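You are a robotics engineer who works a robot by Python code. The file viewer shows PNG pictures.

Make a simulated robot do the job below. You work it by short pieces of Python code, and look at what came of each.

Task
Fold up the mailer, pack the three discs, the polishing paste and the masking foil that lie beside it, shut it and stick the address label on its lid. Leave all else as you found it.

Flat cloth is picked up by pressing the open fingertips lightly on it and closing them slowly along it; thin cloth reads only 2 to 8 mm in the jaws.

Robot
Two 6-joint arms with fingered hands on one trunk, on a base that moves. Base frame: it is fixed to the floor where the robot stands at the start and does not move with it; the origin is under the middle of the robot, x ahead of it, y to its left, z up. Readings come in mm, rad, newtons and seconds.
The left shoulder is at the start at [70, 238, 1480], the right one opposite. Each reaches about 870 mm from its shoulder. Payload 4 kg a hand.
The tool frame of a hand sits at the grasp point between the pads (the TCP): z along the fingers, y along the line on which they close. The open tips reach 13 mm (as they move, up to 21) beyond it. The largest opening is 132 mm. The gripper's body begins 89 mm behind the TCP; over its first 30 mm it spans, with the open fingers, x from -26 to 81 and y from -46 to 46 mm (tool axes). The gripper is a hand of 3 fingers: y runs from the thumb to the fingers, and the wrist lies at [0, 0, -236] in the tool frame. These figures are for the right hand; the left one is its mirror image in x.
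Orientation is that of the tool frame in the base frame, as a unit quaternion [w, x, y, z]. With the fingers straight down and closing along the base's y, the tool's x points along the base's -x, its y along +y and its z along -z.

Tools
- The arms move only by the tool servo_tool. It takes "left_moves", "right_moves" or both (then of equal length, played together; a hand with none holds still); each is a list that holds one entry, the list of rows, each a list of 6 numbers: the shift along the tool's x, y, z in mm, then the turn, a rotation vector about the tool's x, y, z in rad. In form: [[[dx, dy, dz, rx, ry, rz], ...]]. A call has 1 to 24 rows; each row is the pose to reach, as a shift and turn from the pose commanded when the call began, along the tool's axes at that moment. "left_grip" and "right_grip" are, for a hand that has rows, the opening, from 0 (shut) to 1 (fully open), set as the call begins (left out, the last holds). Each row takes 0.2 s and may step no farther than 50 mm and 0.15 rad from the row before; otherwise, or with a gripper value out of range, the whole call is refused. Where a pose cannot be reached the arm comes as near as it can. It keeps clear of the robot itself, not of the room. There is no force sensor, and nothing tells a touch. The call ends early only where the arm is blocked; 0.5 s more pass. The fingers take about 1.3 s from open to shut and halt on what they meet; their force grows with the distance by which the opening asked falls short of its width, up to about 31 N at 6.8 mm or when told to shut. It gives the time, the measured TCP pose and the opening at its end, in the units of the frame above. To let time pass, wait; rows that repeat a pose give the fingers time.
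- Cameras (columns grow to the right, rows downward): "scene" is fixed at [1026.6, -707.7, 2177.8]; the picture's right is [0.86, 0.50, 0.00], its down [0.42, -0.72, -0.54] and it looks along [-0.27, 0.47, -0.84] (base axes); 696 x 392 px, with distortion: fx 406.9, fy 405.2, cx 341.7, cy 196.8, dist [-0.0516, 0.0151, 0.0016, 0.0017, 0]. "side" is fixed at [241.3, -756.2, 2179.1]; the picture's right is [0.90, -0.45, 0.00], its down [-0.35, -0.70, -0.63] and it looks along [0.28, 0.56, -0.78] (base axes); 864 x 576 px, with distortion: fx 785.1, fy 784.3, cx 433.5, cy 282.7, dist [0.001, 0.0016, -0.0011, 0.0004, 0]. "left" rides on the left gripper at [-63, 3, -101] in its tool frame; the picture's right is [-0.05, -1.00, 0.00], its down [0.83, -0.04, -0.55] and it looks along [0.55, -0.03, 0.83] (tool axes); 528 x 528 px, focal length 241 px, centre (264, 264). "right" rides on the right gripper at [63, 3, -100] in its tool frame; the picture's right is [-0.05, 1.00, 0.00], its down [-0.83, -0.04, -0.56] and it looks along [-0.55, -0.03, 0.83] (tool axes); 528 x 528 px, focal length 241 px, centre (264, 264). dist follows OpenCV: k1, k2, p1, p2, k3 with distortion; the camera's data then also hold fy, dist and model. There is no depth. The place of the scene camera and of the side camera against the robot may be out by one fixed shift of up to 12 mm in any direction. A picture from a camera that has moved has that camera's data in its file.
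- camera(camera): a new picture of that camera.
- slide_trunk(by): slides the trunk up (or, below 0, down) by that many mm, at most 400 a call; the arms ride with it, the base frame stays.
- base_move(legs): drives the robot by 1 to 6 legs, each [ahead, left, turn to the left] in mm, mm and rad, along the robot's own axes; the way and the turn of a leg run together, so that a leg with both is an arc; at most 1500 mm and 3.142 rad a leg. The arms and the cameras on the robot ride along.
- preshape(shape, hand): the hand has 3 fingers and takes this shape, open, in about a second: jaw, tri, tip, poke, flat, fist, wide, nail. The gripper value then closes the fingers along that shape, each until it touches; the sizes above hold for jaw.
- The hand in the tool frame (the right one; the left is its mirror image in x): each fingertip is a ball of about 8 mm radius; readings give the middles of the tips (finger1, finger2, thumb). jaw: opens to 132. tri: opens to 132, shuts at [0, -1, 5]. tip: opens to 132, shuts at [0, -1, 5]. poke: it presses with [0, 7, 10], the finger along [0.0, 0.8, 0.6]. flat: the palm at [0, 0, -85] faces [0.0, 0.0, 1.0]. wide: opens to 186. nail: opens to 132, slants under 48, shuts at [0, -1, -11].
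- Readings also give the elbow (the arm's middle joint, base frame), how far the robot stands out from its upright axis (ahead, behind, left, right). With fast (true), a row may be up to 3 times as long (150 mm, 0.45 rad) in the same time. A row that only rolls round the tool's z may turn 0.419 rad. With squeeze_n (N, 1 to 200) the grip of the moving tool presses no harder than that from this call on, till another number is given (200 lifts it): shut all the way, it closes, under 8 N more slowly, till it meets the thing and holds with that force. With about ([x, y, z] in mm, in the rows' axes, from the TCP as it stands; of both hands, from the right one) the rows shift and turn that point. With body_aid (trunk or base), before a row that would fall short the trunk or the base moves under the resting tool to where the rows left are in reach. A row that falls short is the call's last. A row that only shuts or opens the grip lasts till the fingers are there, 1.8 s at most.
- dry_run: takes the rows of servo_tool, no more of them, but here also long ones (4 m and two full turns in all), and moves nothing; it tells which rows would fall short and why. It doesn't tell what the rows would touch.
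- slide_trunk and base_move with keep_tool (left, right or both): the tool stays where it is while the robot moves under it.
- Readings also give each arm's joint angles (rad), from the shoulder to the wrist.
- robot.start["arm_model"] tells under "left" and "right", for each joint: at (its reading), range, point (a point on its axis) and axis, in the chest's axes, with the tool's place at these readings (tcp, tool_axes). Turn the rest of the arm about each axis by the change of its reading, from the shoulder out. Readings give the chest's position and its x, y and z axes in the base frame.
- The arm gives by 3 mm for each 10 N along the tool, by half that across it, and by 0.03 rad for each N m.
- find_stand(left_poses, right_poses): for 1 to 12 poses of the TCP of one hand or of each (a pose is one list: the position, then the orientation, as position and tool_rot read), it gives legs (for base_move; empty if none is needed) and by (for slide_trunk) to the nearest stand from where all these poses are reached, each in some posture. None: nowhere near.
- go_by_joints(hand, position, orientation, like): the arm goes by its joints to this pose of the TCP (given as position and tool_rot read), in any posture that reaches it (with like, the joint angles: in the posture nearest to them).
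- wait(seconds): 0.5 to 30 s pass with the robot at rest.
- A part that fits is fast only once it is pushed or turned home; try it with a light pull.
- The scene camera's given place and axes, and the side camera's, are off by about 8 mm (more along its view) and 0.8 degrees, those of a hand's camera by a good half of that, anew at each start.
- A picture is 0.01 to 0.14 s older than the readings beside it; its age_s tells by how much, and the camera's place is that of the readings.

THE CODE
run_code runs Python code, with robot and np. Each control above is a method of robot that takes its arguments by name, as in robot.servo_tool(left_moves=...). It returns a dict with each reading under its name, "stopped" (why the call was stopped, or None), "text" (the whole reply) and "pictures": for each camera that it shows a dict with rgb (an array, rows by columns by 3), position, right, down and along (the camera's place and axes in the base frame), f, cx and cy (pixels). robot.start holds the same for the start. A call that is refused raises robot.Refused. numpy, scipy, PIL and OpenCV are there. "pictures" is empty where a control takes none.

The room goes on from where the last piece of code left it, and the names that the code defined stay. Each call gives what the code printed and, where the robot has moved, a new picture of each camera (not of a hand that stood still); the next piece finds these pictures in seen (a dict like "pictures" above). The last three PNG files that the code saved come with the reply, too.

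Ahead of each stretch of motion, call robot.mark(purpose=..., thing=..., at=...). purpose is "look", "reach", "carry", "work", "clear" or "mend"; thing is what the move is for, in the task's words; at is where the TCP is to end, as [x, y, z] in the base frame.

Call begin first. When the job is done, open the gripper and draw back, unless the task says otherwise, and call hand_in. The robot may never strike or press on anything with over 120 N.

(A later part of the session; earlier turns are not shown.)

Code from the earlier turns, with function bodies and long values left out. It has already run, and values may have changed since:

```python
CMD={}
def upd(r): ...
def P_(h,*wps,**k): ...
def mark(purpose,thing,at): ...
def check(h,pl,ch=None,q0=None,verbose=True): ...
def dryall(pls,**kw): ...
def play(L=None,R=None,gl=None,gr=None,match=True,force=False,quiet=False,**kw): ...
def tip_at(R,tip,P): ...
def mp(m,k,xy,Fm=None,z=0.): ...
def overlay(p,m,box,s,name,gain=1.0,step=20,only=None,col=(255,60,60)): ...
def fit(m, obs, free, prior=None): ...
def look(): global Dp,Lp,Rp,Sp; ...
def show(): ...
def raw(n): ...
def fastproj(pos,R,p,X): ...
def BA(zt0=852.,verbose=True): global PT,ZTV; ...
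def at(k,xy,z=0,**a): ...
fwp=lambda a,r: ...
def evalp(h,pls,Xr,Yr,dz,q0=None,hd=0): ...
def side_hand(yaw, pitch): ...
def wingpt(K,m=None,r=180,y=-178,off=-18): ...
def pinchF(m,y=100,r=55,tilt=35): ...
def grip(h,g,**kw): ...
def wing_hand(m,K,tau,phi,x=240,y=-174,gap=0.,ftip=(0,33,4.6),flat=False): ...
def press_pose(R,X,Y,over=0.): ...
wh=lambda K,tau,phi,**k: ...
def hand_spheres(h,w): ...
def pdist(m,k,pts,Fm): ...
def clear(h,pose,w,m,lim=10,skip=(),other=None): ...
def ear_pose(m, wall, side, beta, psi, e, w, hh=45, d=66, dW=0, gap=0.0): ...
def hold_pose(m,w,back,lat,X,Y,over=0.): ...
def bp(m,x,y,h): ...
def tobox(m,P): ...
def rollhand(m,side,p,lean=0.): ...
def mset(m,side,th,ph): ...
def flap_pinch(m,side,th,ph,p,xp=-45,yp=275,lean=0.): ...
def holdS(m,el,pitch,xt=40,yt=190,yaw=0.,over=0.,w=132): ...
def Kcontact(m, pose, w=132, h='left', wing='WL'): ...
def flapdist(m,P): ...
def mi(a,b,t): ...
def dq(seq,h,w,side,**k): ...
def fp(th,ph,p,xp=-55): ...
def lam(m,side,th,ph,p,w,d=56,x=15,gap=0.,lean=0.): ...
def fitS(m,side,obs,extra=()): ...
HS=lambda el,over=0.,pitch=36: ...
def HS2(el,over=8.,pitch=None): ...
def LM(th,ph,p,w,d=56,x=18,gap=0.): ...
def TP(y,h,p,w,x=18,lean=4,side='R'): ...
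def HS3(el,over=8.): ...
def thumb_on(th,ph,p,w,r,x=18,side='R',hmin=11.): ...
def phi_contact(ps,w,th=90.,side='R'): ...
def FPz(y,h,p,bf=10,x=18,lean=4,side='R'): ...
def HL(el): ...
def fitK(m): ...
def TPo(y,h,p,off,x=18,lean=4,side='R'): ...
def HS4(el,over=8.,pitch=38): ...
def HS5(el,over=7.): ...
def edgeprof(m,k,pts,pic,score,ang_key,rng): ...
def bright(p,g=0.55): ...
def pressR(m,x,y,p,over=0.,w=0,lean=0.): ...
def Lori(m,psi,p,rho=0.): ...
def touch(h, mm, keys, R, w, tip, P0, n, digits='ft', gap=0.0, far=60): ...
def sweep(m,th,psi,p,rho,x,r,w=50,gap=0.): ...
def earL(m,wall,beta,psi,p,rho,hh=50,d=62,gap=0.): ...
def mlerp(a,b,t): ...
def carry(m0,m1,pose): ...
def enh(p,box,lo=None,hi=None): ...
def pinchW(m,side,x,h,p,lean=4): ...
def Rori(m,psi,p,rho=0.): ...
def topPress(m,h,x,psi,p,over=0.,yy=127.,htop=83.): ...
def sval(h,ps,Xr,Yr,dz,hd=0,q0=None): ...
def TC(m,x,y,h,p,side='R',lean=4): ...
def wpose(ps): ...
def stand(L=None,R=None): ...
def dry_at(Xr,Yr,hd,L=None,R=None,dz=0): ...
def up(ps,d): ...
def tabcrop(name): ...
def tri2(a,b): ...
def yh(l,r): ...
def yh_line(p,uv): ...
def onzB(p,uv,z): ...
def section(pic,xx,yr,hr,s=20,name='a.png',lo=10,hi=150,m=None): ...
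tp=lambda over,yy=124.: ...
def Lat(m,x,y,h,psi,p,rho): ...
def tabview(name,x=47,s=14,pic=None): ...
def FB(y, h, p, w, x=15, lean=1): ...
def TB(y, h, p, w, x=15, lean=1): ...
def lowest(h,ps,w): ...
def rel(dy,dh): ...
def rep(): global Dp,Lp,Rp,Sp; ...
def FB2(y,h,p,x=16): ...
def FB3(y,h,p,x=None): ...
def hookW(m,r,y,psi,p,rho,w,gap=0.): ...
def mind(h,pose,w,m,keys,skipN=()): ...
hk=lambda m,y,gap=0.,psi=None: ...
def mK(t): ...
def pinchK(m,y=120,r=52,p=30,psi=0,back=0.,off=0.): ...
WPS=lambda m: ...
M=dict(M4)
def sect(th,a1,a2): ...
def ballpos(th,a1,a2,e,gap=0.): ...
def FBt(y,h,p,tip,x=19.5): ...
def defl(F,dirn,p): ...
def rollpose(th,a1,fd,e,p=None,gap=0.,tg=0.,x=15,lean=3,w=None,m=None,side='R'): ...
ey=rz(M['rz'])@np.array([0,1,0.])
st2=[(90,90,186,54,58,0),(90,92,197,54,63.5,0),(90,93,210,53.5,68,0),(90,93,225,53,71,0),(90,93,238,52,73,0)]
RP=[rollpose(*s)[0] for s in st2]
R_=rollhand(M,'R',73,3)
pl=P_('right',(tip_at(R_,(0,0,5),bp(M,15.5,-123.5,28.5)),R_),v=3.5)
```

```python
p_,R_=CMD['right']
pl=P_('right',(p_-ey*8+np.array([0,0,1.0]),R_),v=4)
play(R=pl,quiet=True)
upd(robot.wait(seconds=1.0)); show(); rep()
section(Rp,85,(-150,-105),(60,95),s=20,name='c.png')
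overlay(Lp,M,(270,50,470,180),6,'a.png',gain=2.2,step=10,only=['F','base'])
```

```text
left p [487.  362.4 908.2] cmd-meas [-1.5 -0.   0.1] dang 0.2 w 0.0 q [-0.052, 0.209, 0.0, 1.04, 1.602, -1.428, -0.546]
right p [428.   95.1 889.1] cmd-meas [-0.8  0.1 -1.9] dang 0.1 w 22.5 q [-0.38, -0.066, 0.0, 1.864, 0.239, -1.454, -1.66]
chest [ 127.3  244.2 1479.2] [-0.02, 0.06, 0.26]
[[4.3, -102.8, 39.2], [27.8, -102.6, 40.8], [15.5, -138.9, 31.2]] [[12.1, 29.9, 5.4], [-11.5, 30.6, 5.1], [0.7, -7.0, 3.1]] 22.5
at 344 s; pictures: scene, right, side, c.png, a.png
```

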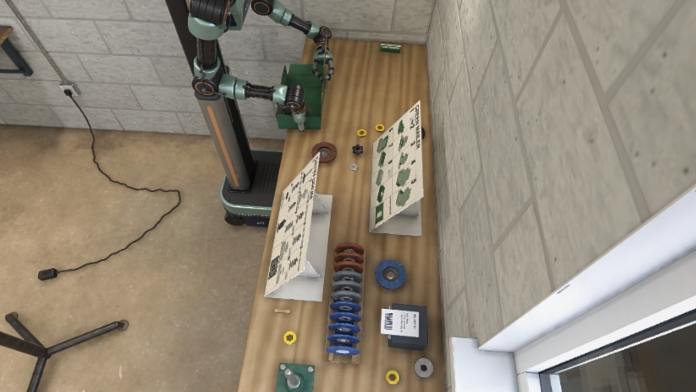

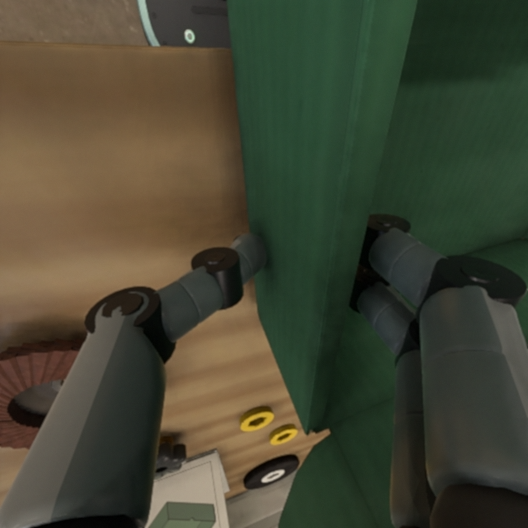

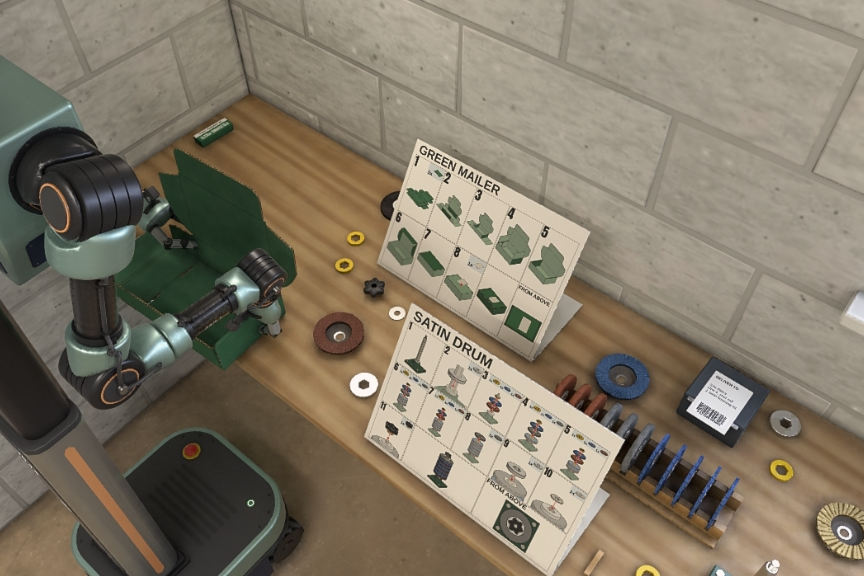

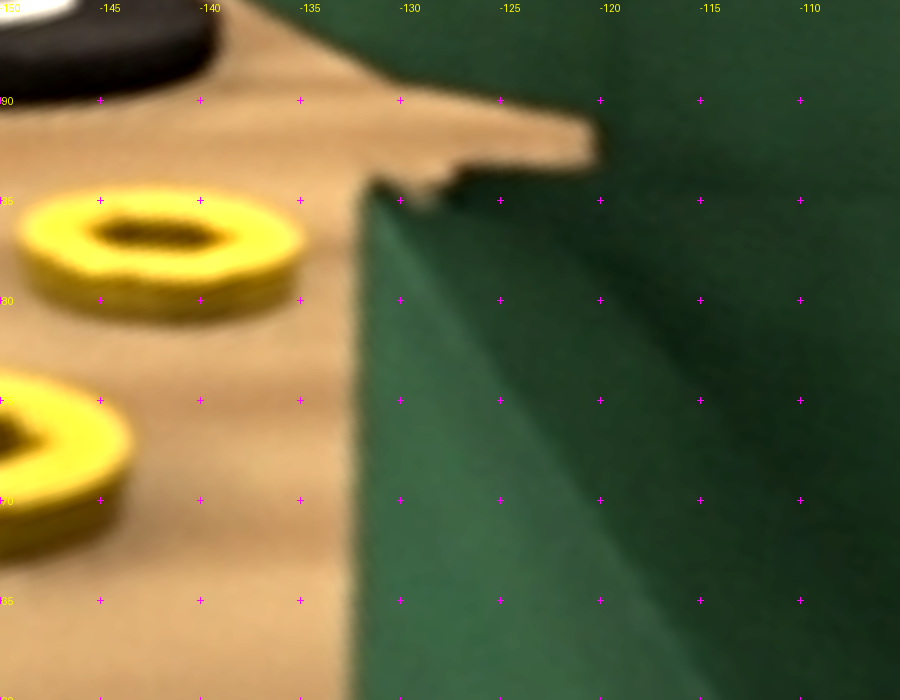

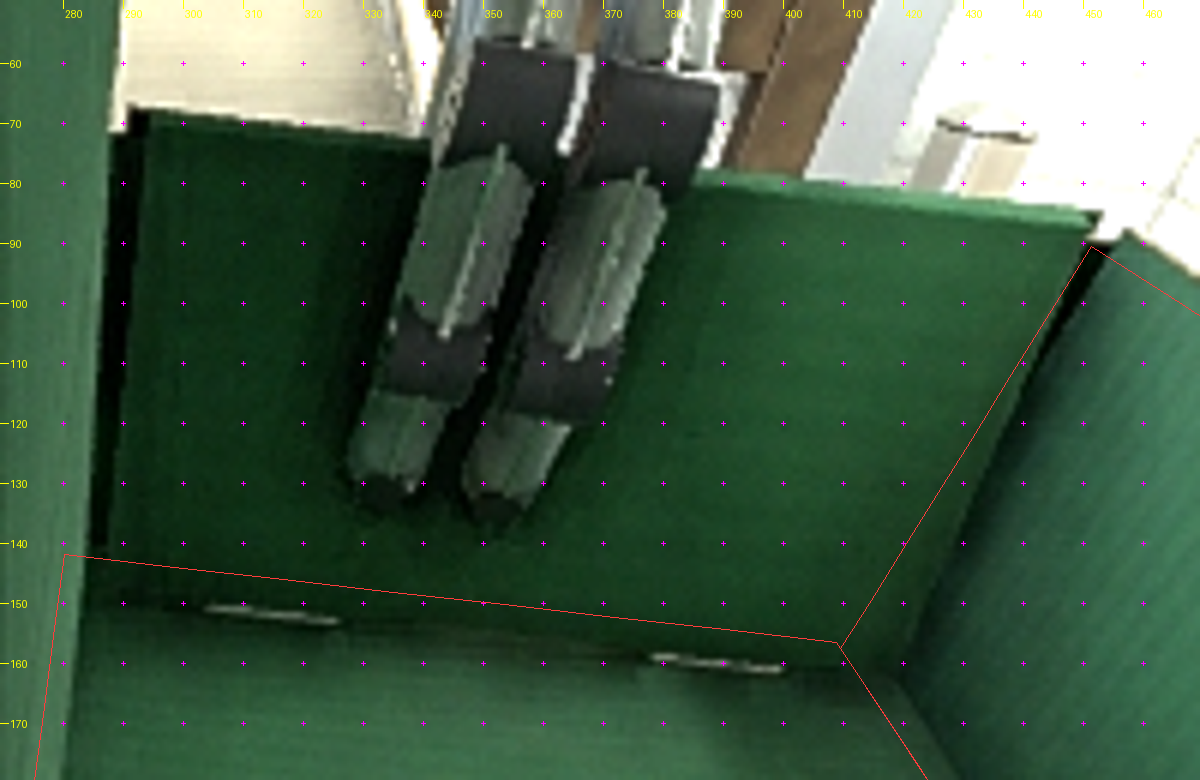

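```python
p_,R_=CMD['right']; tb=p_+R_@np.array([0,-7,3.5]); R2=rollhand(M,'R',70,3)
pl=P_('right',(tip_at(R2,(0,-7,3.5),tb-ey*3+np.array([0,0,-3.5])),R2),v=2.5,w=0.02)
play(R=pl,gr=0,squeeze_n=22,quiet=True)
upd(robot.wait(seconds=1.5)); show(); rep()
section(Rp,85,(-150,-105),(60,95),s=20,name='c.png')
overlay(Lp,M,(270,50,470,180),6,'a.png',gain=2.2,step=10,only=['F','base'])
```

```text
left p [488.  361.9 907.8] cmd-meas [-2.5  0.5  0.5] dang 0.2 w 0.0 q [-0.054, 0.206, 0.0, 1.04, 1.6, -1.426, -0.546]
right p [426.9  91.8 885.4] cmd-meas [ 0.4  0.2 -1.4] dang 0.1 w 21.9 q [-0.375, -0.009, 0.0, 1.841, 0.346, -1.435, -1.653]
chest [ 127.4  244.1 1479.2] [-0.02, 0.06, 0.26]
[[3.1, -106.3, 37.1], [26.6, -106.2, 38.7], [14.9, -140.1, 28.0]] [[12.1, 29.9, 5.4], [-11.5, 30.6, 5.1], [0.1, -5.0, 3.0]] 21.9
at 347 s; pictures: scene, right, side, c.png, a.png
```

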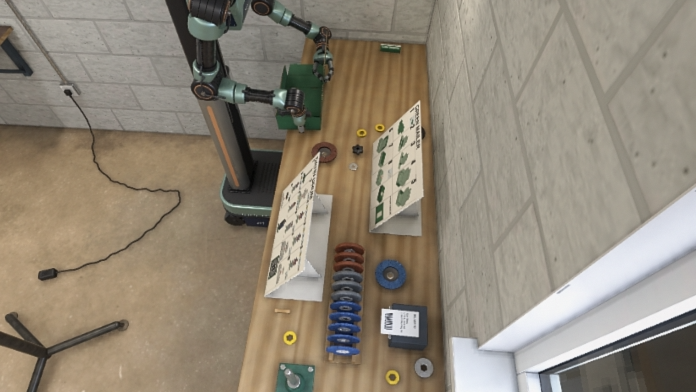

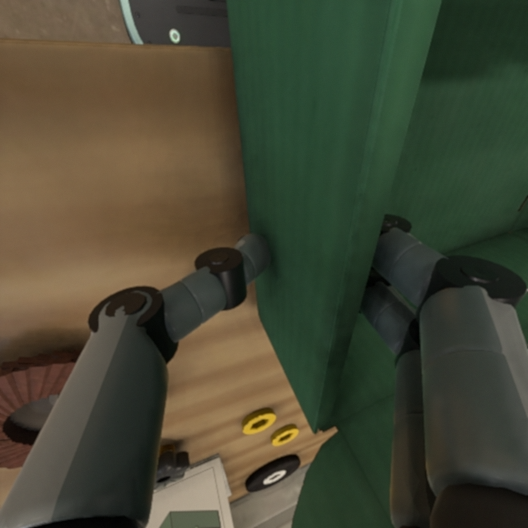

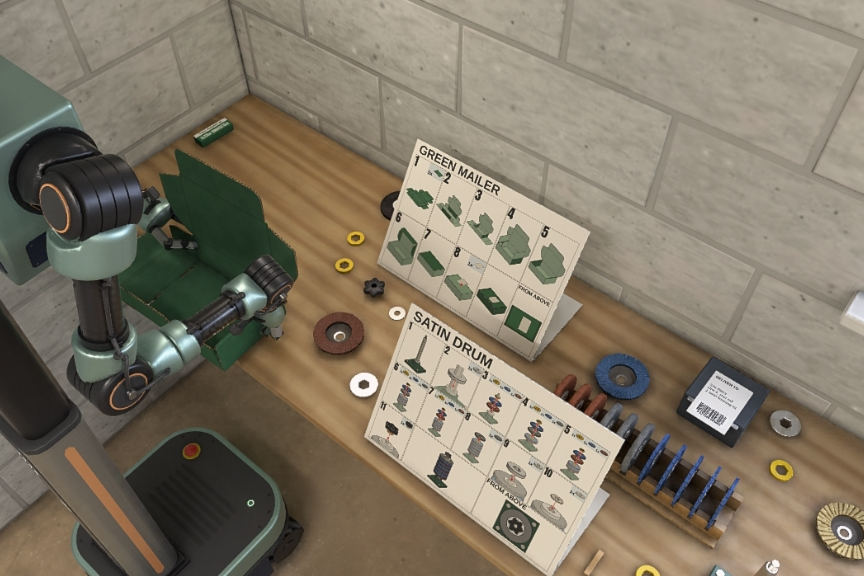

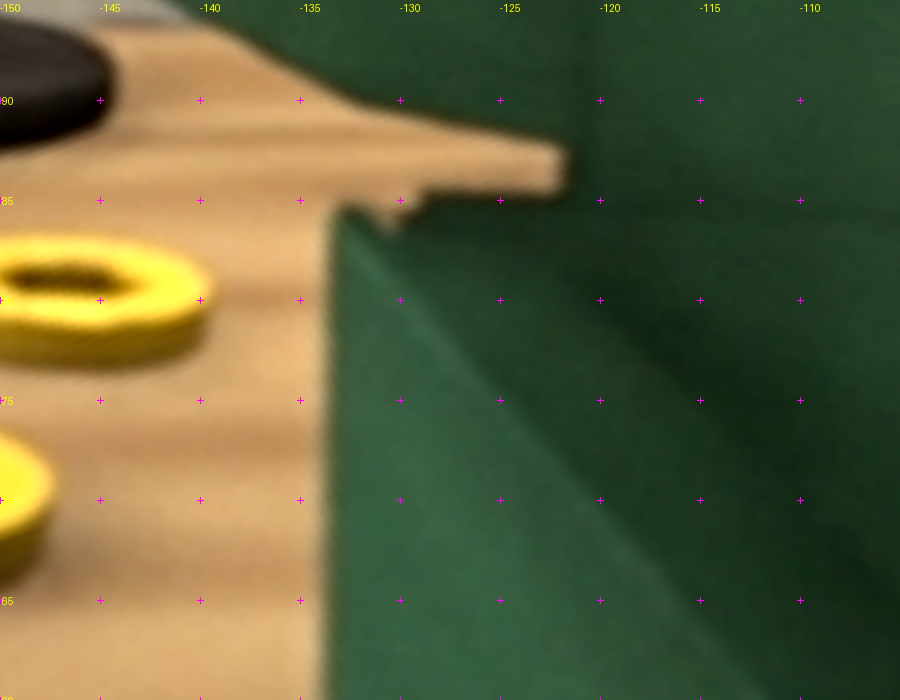

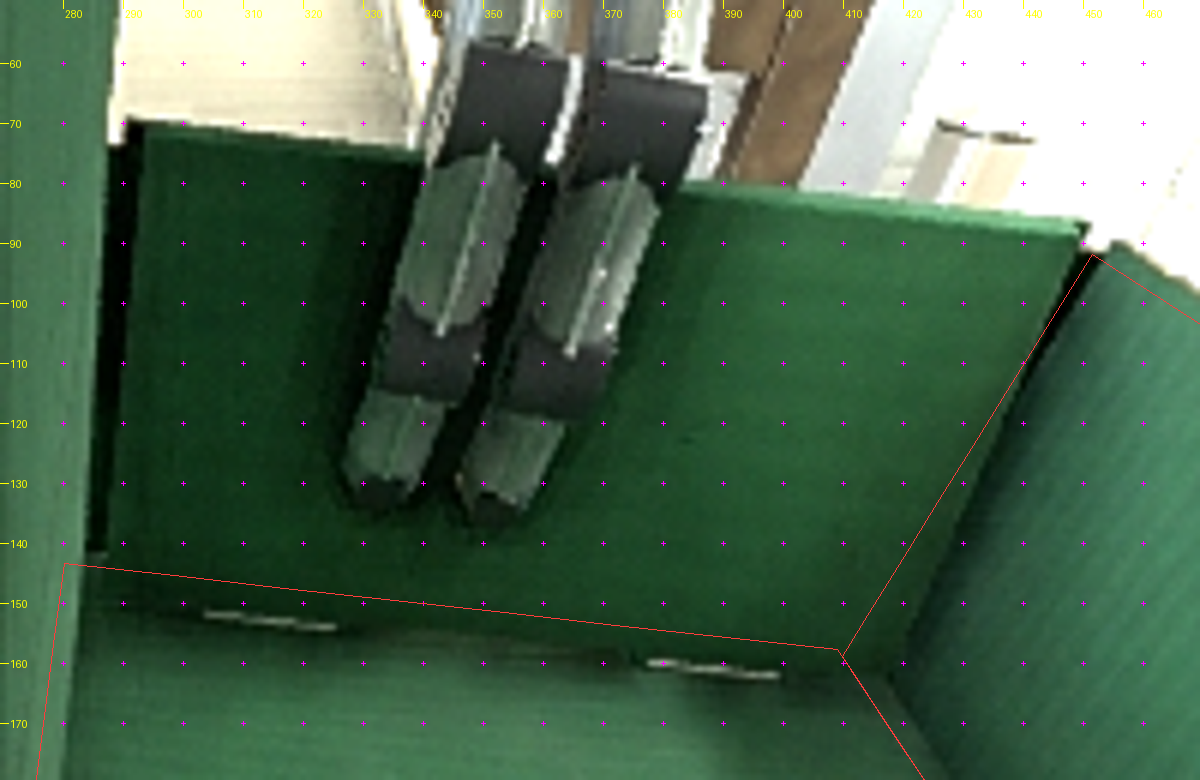

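```python
p_,R_=CMD['right']
pl=P_('right',(p_-ey*2.5+np.array([0,0,-2.5]),R_),v=2)
play(R=pl,gr=0,squeeze_n=200,quiet=True)
upd(robot.wait(seconds=1.5)); show(); rep()
section(Rp,85,(-150,-105),(60,95),s=20,name='c.png')
overlay(Lp,M,(270,50,470,180),6,'a.png',gain=2.2,step=10,only=['F','base'])
```

```text
left p [487.5 360.4 908. ] cmd-meas [-2.   2.1  0.3] dang 0.2 w 0.0 q [-0.054, 0.206, 0.0, 1.042, 1.599, -1.426, -0.546]
right p [428.1  92.  882. ] cmd-meas [-0.7 -2.5 -0.5] dang 0.3 w 21.7 q [-0.372, -0.003, 0.0, 1.827, 0.356, -1.426, -1.655]
chest [ 127.4  244.1 1479.2] [-0.02, 0.06, 0.26]
[[4.3, -106.1, 33.8], [27.8, -106.0, 35.5], [15.7, -139.7, 25.0]] [[12.1, 29.9, 5.4], [-11.5, 30.6, 5.1], [0.5, -4.6, 2.6]] 21.7
at 349 s; pictures: scene, right, side, c.png, a.png
```

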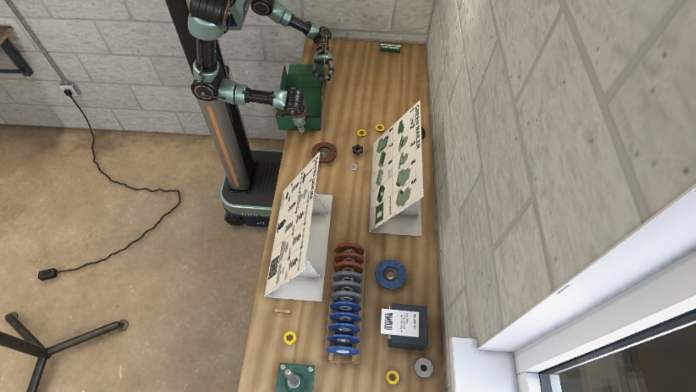

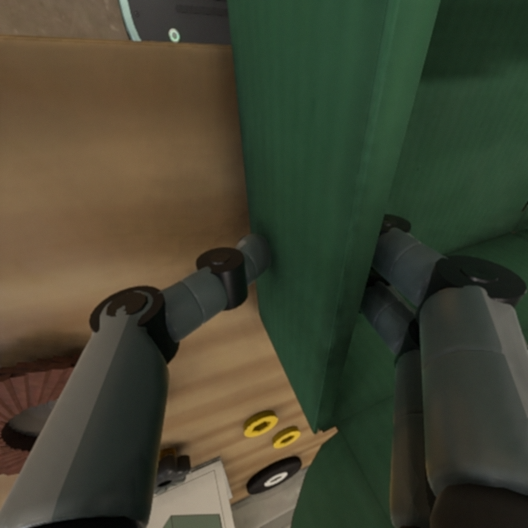

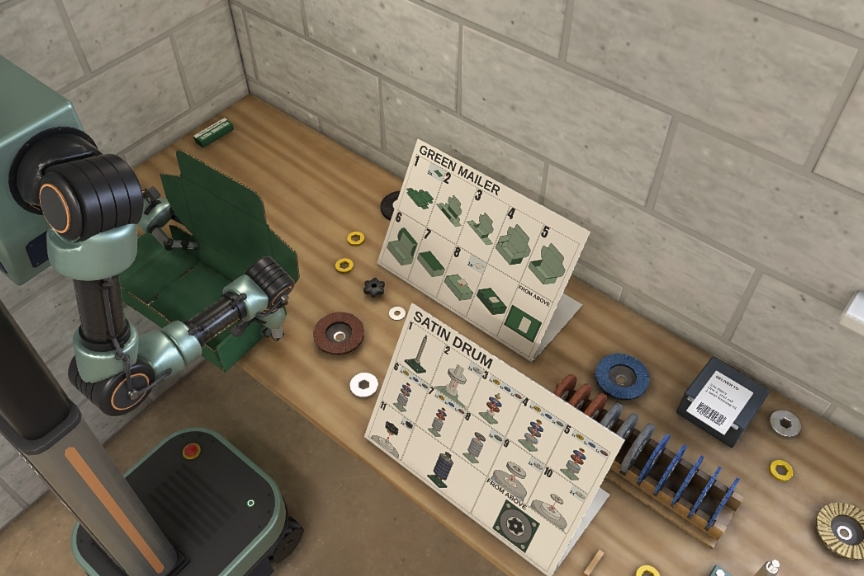

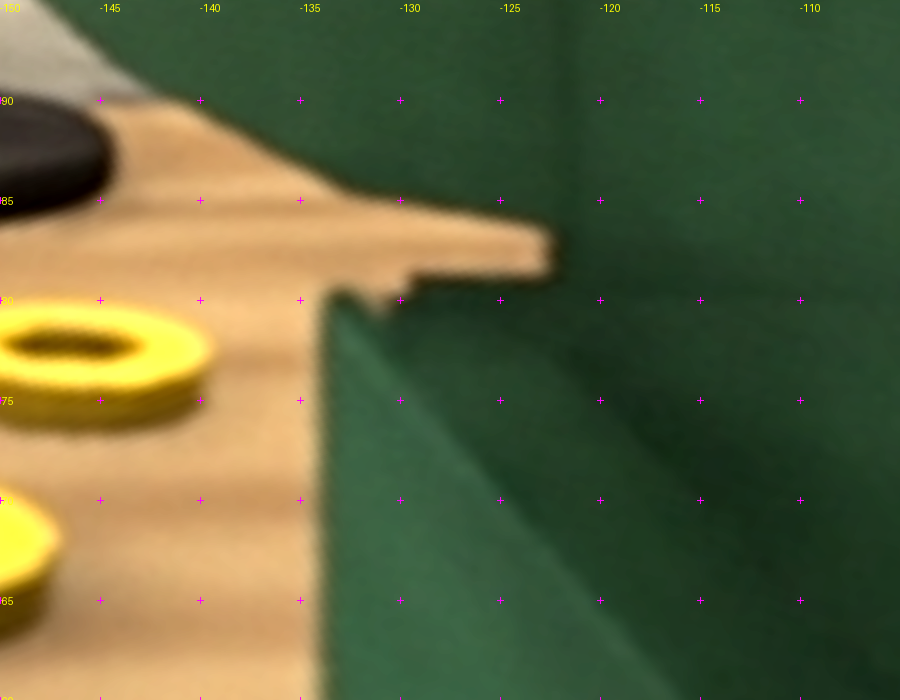

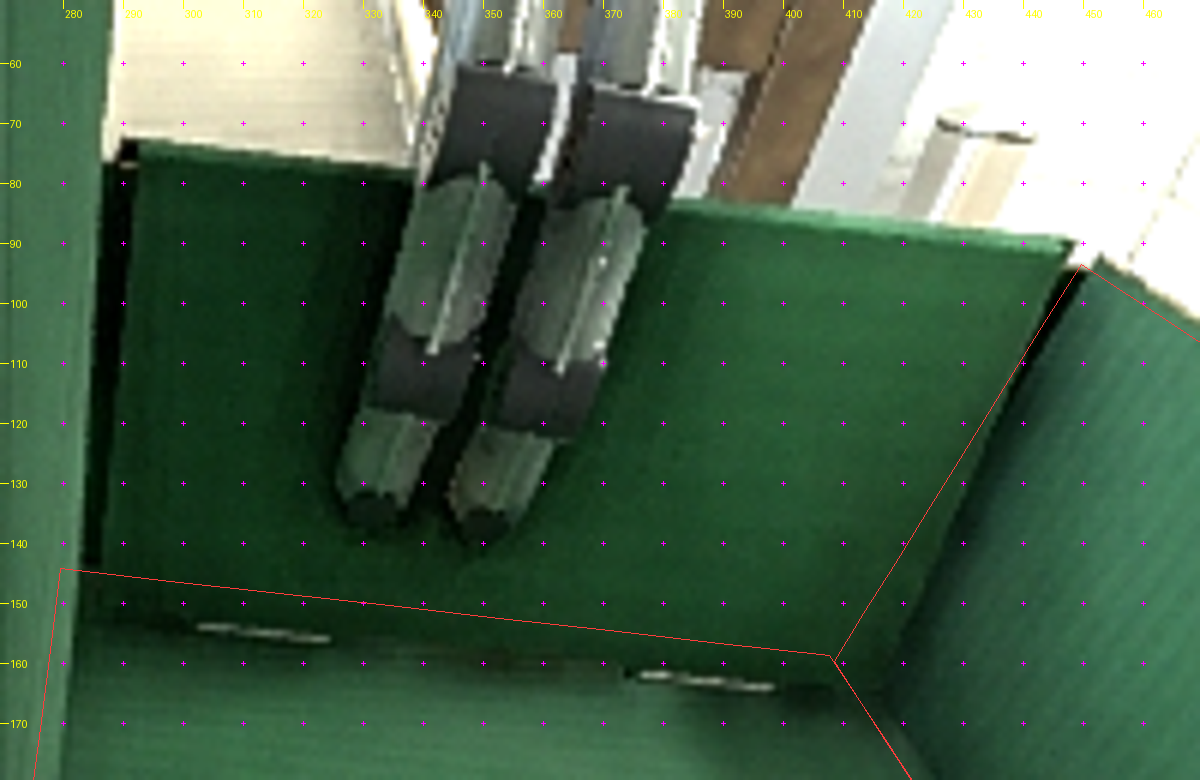

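```python
p_,R_=CMD['right']; tb=p_+R_@np.array([0,-4.6,2.6]); R2=rollhand(M,'R',62,3)
pl=P_('right',(tip_at(R2,(0,-4.6,2.6),tb+np.array([0,0,-0.5])),R2),v=2.5,w=0.025)
mark('work','mailer',pl[-1][0])
play(R=pl,quiet=True)
upd(robot.wait(seconds=1.0)); show(); rep()
section(Rp,85,(-150,-105),(60,95),s=20,name='c.png')
overlay(Lp,M,(270,50,470,180),6,'a.png',gain=2.2,step=10,only=['F','base'])
```

```text
left p [487.6 360.8 908. ] cmd-meas [-2.1  1.7  0.3] dang 0.2 w 0.0 q [-0.054, 0.206, 0.0, 1.042, 1.599, -1.426, -0.545]
right p [428.4  89.4 882.5] cmd-meas [-0.9 -0.5 -1.1] dang 0.4 w 19.0 q [-0.36, 0.101, 0.0, 1.773, 0.586, -1.393, -1.667]
chest [ 128.4  244.3 1479.6] [-0.01, 0.06, 0.26]
[[4.6, -112.7, 37.4], [28.3, -111.5, 39.3], [16.3, -139.9, 26.5]] [[11.8, 26.8, 4.6], [-11.9, 28.8, 4.7], [0.0, -2.3, 2.3]] 19.0
at 351 s; pictures: scene, right, side, c.png, a.png
```

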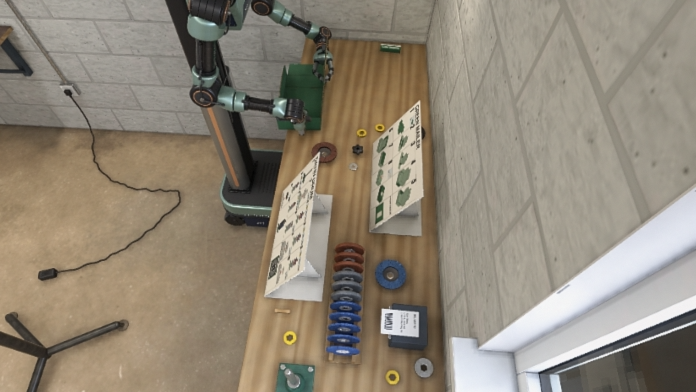

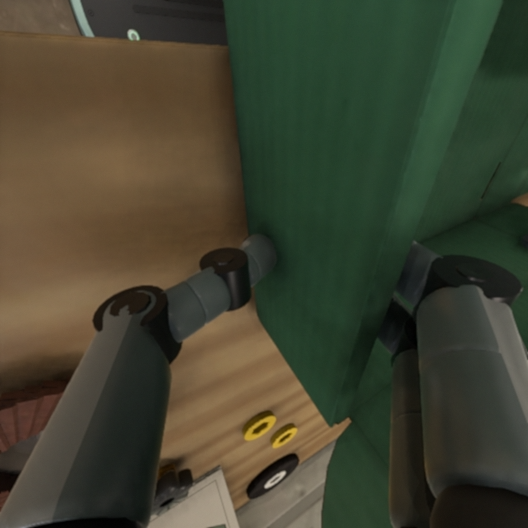

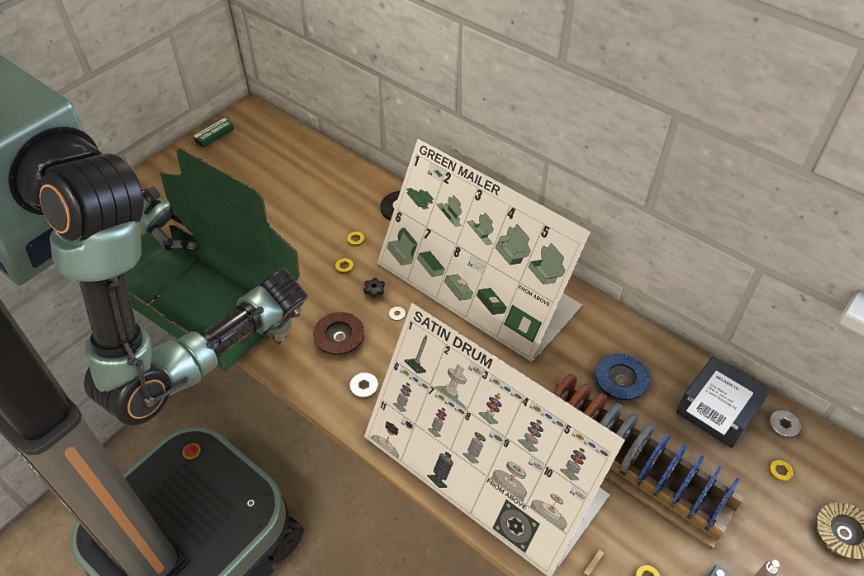

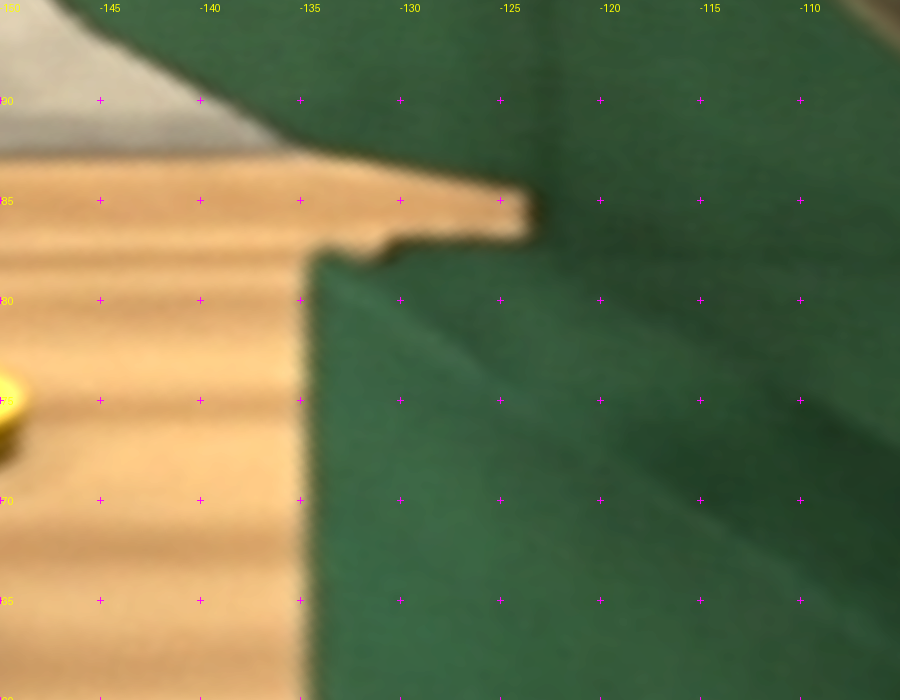

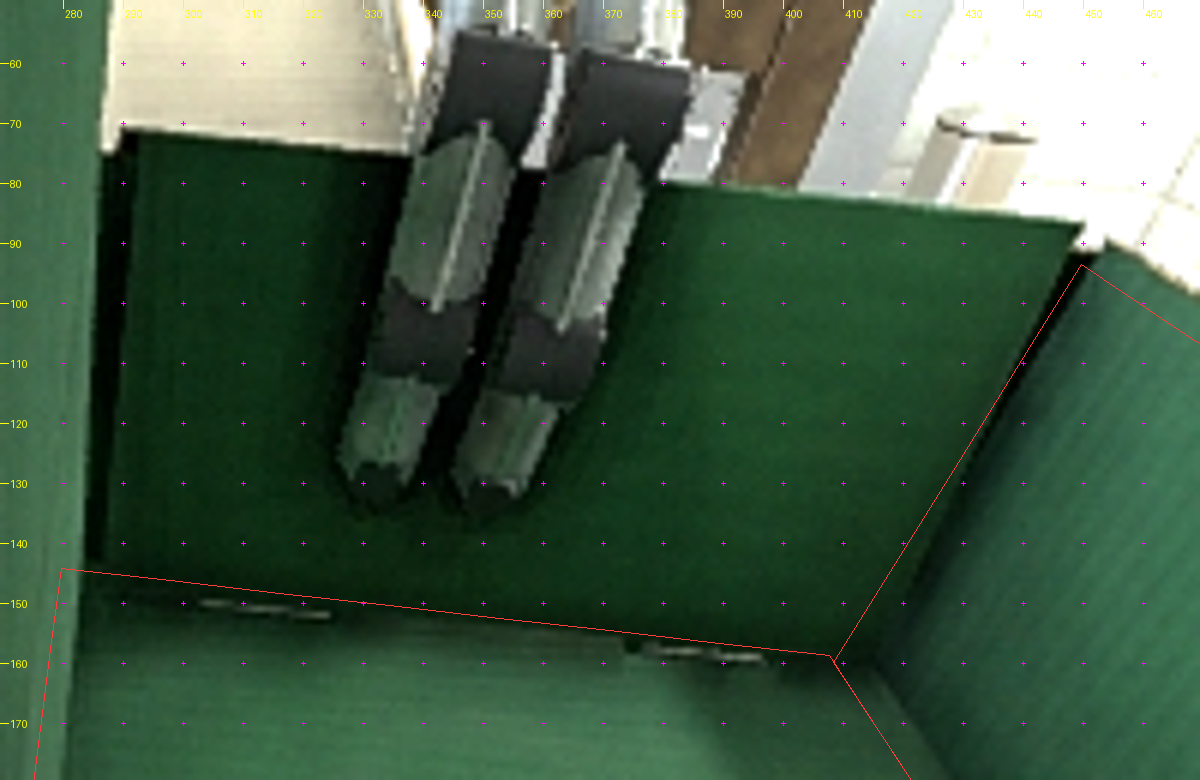

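```python
R80=rollhand(M,'R',80,2); R72=rollhand(M,'R',72,2)
g1=(tip_at(R72,(0,0,5),bp(M,15,-125.5,27)),R72); g2=(tip_at(R80,(0,0,5),bp(M,15,-127.0,17.5)),R80)
Mc=dict(M,SR=90,spR=72,IR=102)
pl=P_('right',g1,g2,v=6,w=0.07)
for ps in pl: print(np.round(tobox(M,ps[0]),1),clear('right',ps,40,Mc,lim=5))
print(dryall({'right':pl})[:250]); check('right',pl)
```

```text
[  15.1 -135.2   29.6] ['spR:fprox -1', 'IR:fprox -1']
[  15.  -131.1   30.7] []
[  14.8 -127.    31.8] []
[  14.8 -127.5   27.1] []
[  14.8 -127.9   22.4] []
every row is in reach
right fingertips at the last pose, as now bent (base frame): [[326.0, 284.0, 876.0], [347.0, 296.0, 876.0], [351.0, 263.0, 873.0]]
right n 5 ikerr 0.0 margin 0.22 self -0.04 |j6|>1.42 jump 0.12 armYmax 138 armZmin 1042 q [-0.37, -0.19, 0.0, 1.82, 0.01, -1.43, -1.68]
at 351 s; pictures: scene, side
```

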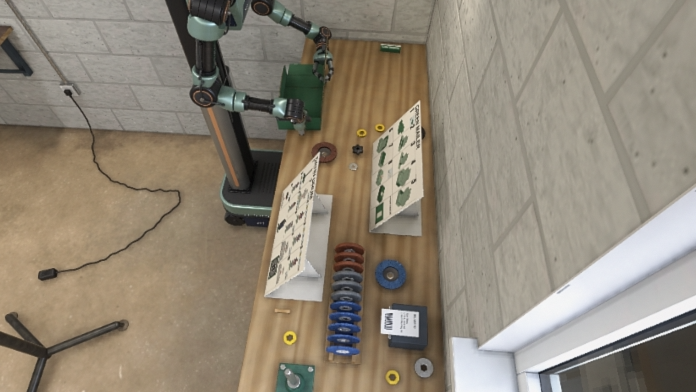

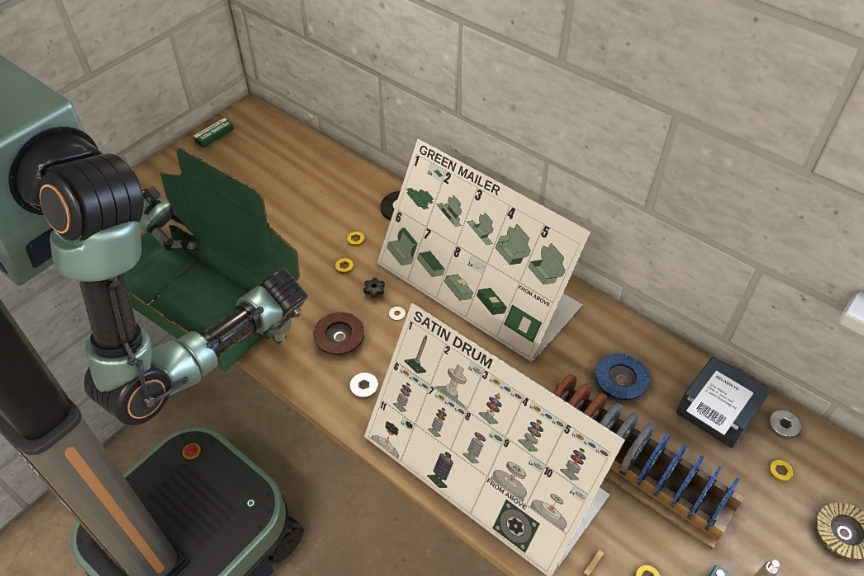

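```python
mark('work','mailer',pl[-1][0])
play(R=pl,gr=43/132,squeeze_n=200,quiet=True)
rep()
overlay(Lp,M,(270,110,430,180),7,'b.png',gain=2.5,step=10,only=['base'])
grip('right',0,squeeze_n=200)
upd(robot.wait(seconds=0.7)); show(); rep()
overlay(Lp,M,(270,50,470,180),6,'a.png',gain=2.2,step=10,only=['F','base'])
```

```text
[[3.0, -96.5, 25.7], [28.3, -96.9, 27.2], [16.6, -157.4, 15.3]] [[12.6, 30.9, 5.5], [-12.7, 30.7, 4.9], [-0.9, -30.9, 3.9]] 45.2
right width 18.1 [[12.0, 20.3, 4.6], [-11.8, 19.6, 4.8], [0.0, -10.9, 2.9]] None
left p [487.2 363.3 908.3] cmd-meas [-1.7 -0.8  0. ] dang 0.1 w 0.0 q [-0.052, 0.211, 0.0, 1.04, 1.602, -1.428, -0.546]
right p [426.8  98.8 876.4] cmd-meas [-0.3  1.6 -1.1] dang 1.6 w 15.5 q [-0.374, -0.162, 0.0, 1.834, 0.052, -1.442, -1.684]
chest [ 128.3  244.8 1479.6] [-0.03, 0.06, 0.26]
[[2.9, -115.4, 22.5], [27.7, -116.9, 23.9], [14.8, -136.2, 20.7]] [[12.2, 13.6, 3.4], [-12.7, 12.3, 2.6], [0.3, -7.2, 1.4]] 15.5
at 355 s; pictures: scene, right, left, side, b.png, a.png
```

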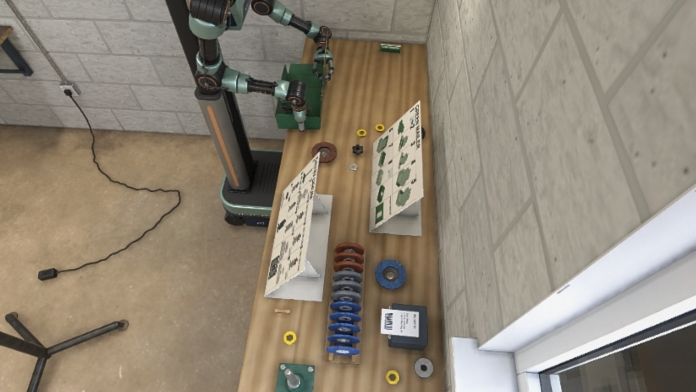

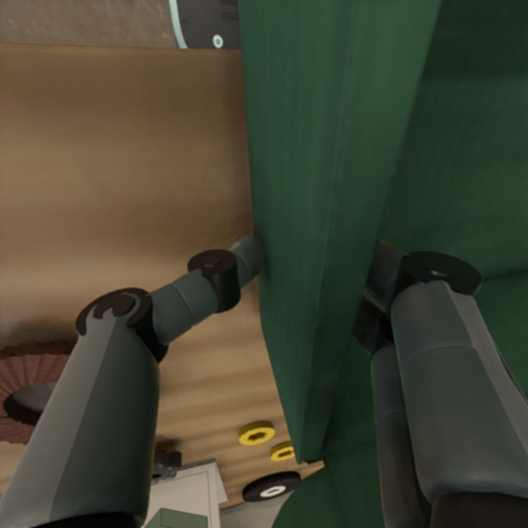

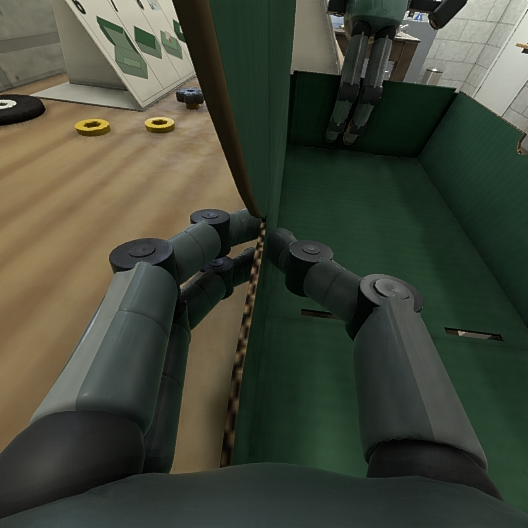

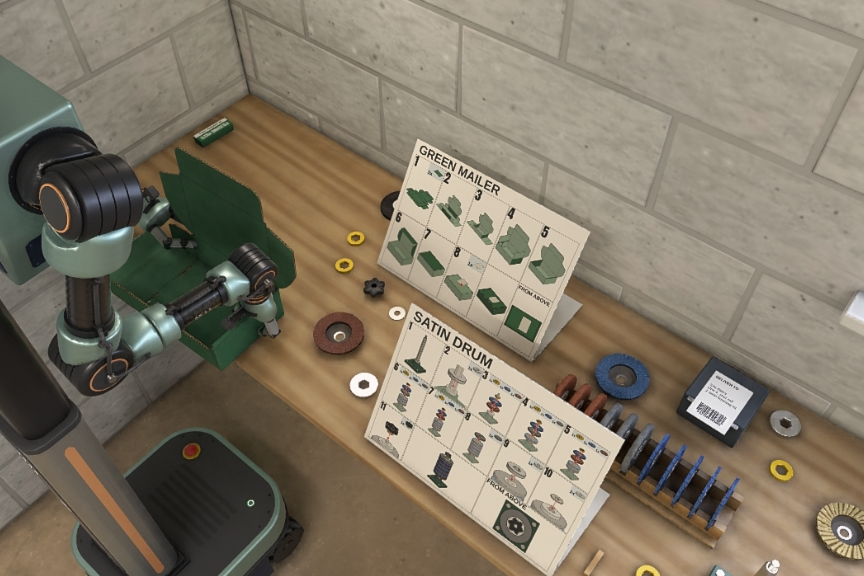

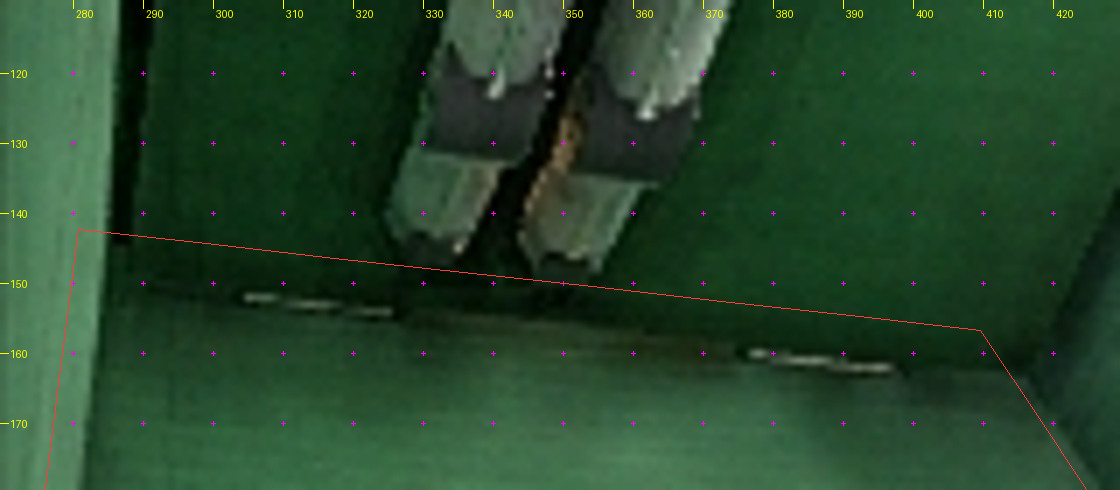

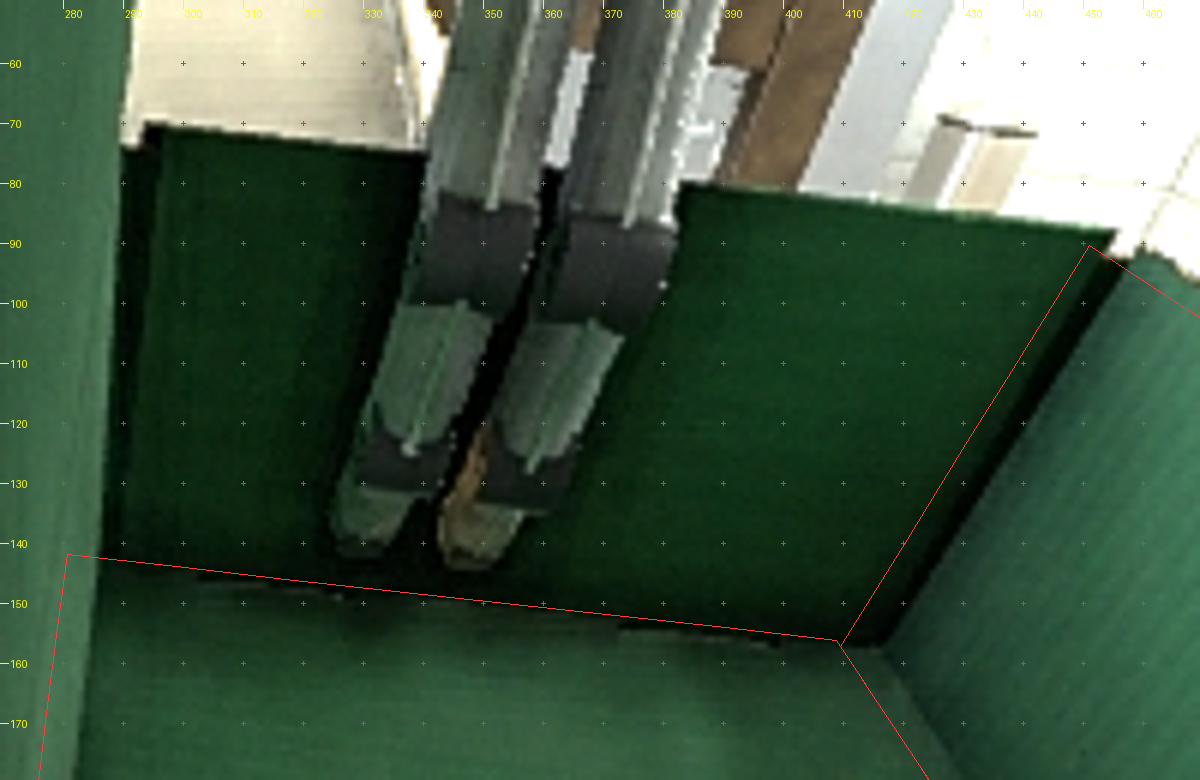

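```python
mark('clear','mailer',CMD['right'][0])
grip('right',34/132,squeeze_n=200)
upd(robot.wait(seconds=1.0)); show(); rep()
overlay(Lp,M,(270,50,470,180),6,'a.png',gain=2.4,step=10,only=['base'])
section(Rp,85,(-150,-105),(60,95),s=20,name='c.png')
```

```text
right width 33.3 [[11.8, 25.2, 5.2], [-11.7, 24.5, 5.5], [-0.4, -26.0, 3.7]] None
left p [485.9 361.7 908.9] cmd-meas [-0.4  0.7 -0.6] dang 0.1 w 0.0 q [-0.054, 0.209, 0.0, 1.04, 1.6, -1.426, -0.546]
right p [427.1 101.1 878.8] cmd-meas [-0.6 -0.8 -3.5] dang 1.6 w 33.1 q [-0.37, -0.169, 0.0, 1.833, 0.047, -1.443, -1.684]
chest [ 128.3  244.7 1479.6] [-0.02, 0.06, 0.26]
[[3.7, -101.3, 25.5], [27.2, -102.0, 25.8], [16.0, -151.8, 17.1]] [[11.8, 25.2, 5.2], [-11.7, 24.5, 5.5], [-0.4, -26.0, 3.7]] 33.1
at 358 s; pictures: scene, right, side, a.png, c.png
```

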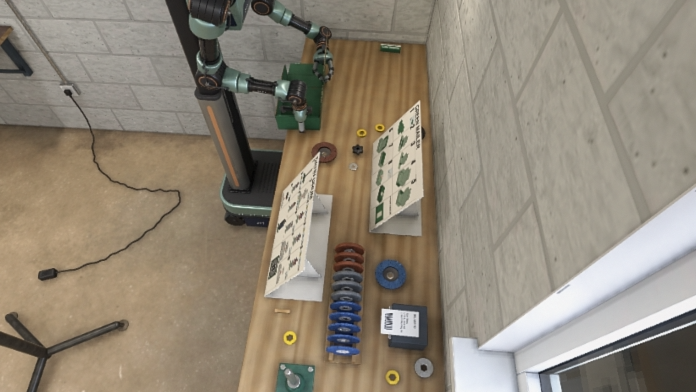

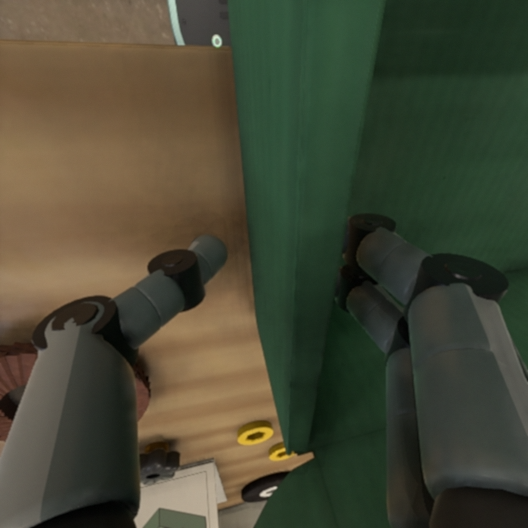

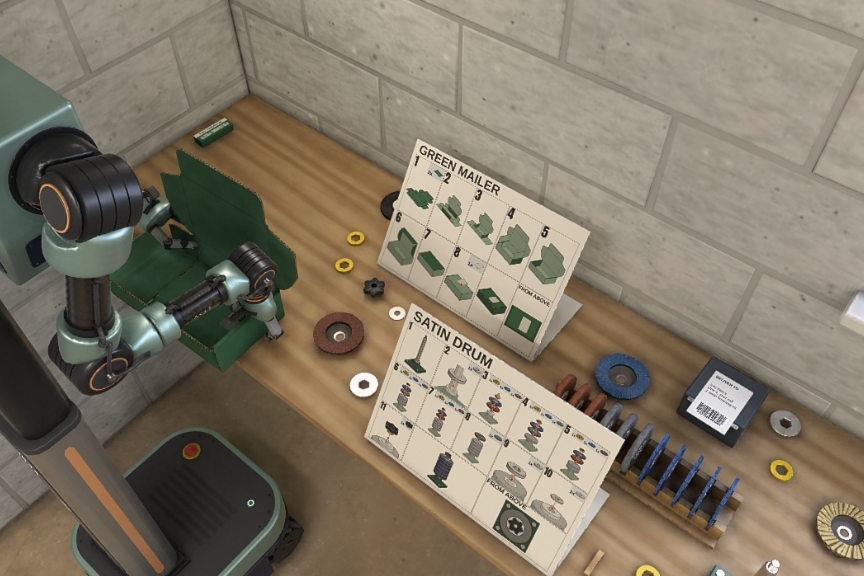

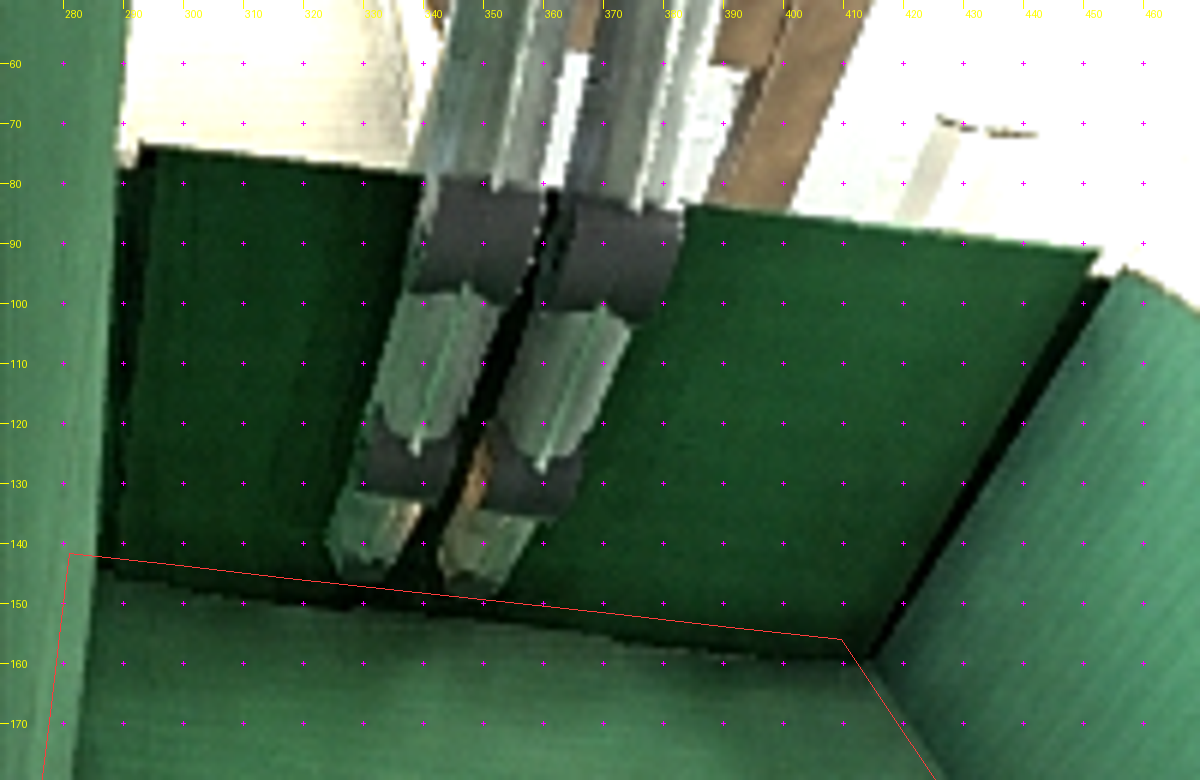

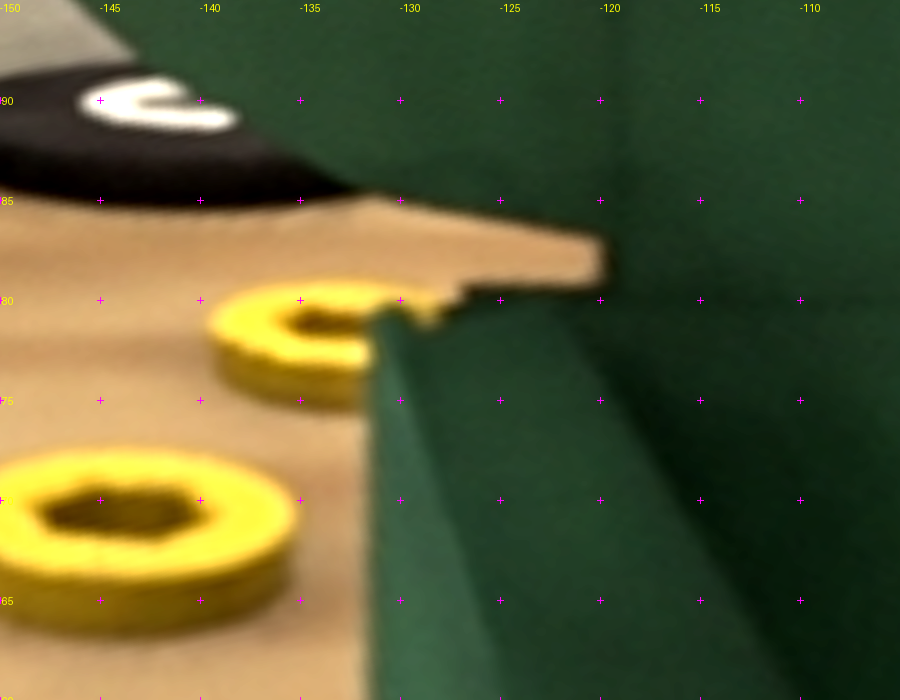

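```python
M.update(SR=90,spR=87,IR=93,eKR=90,eFR=90,F=85.5,K=87)
overlay(Dp,M,(100,120,380,400),4,'b.png',gain=1.3)
overlay(Sp,M,(260,30,370,170),7,'c.png',gain=1.3,step=10)
overlay(Lp,M,(0,0,528,528),2,'a.png',gain=1.4,step=40)
```

```text
at 358 s; pictures: b.png, c.png, a.png
```

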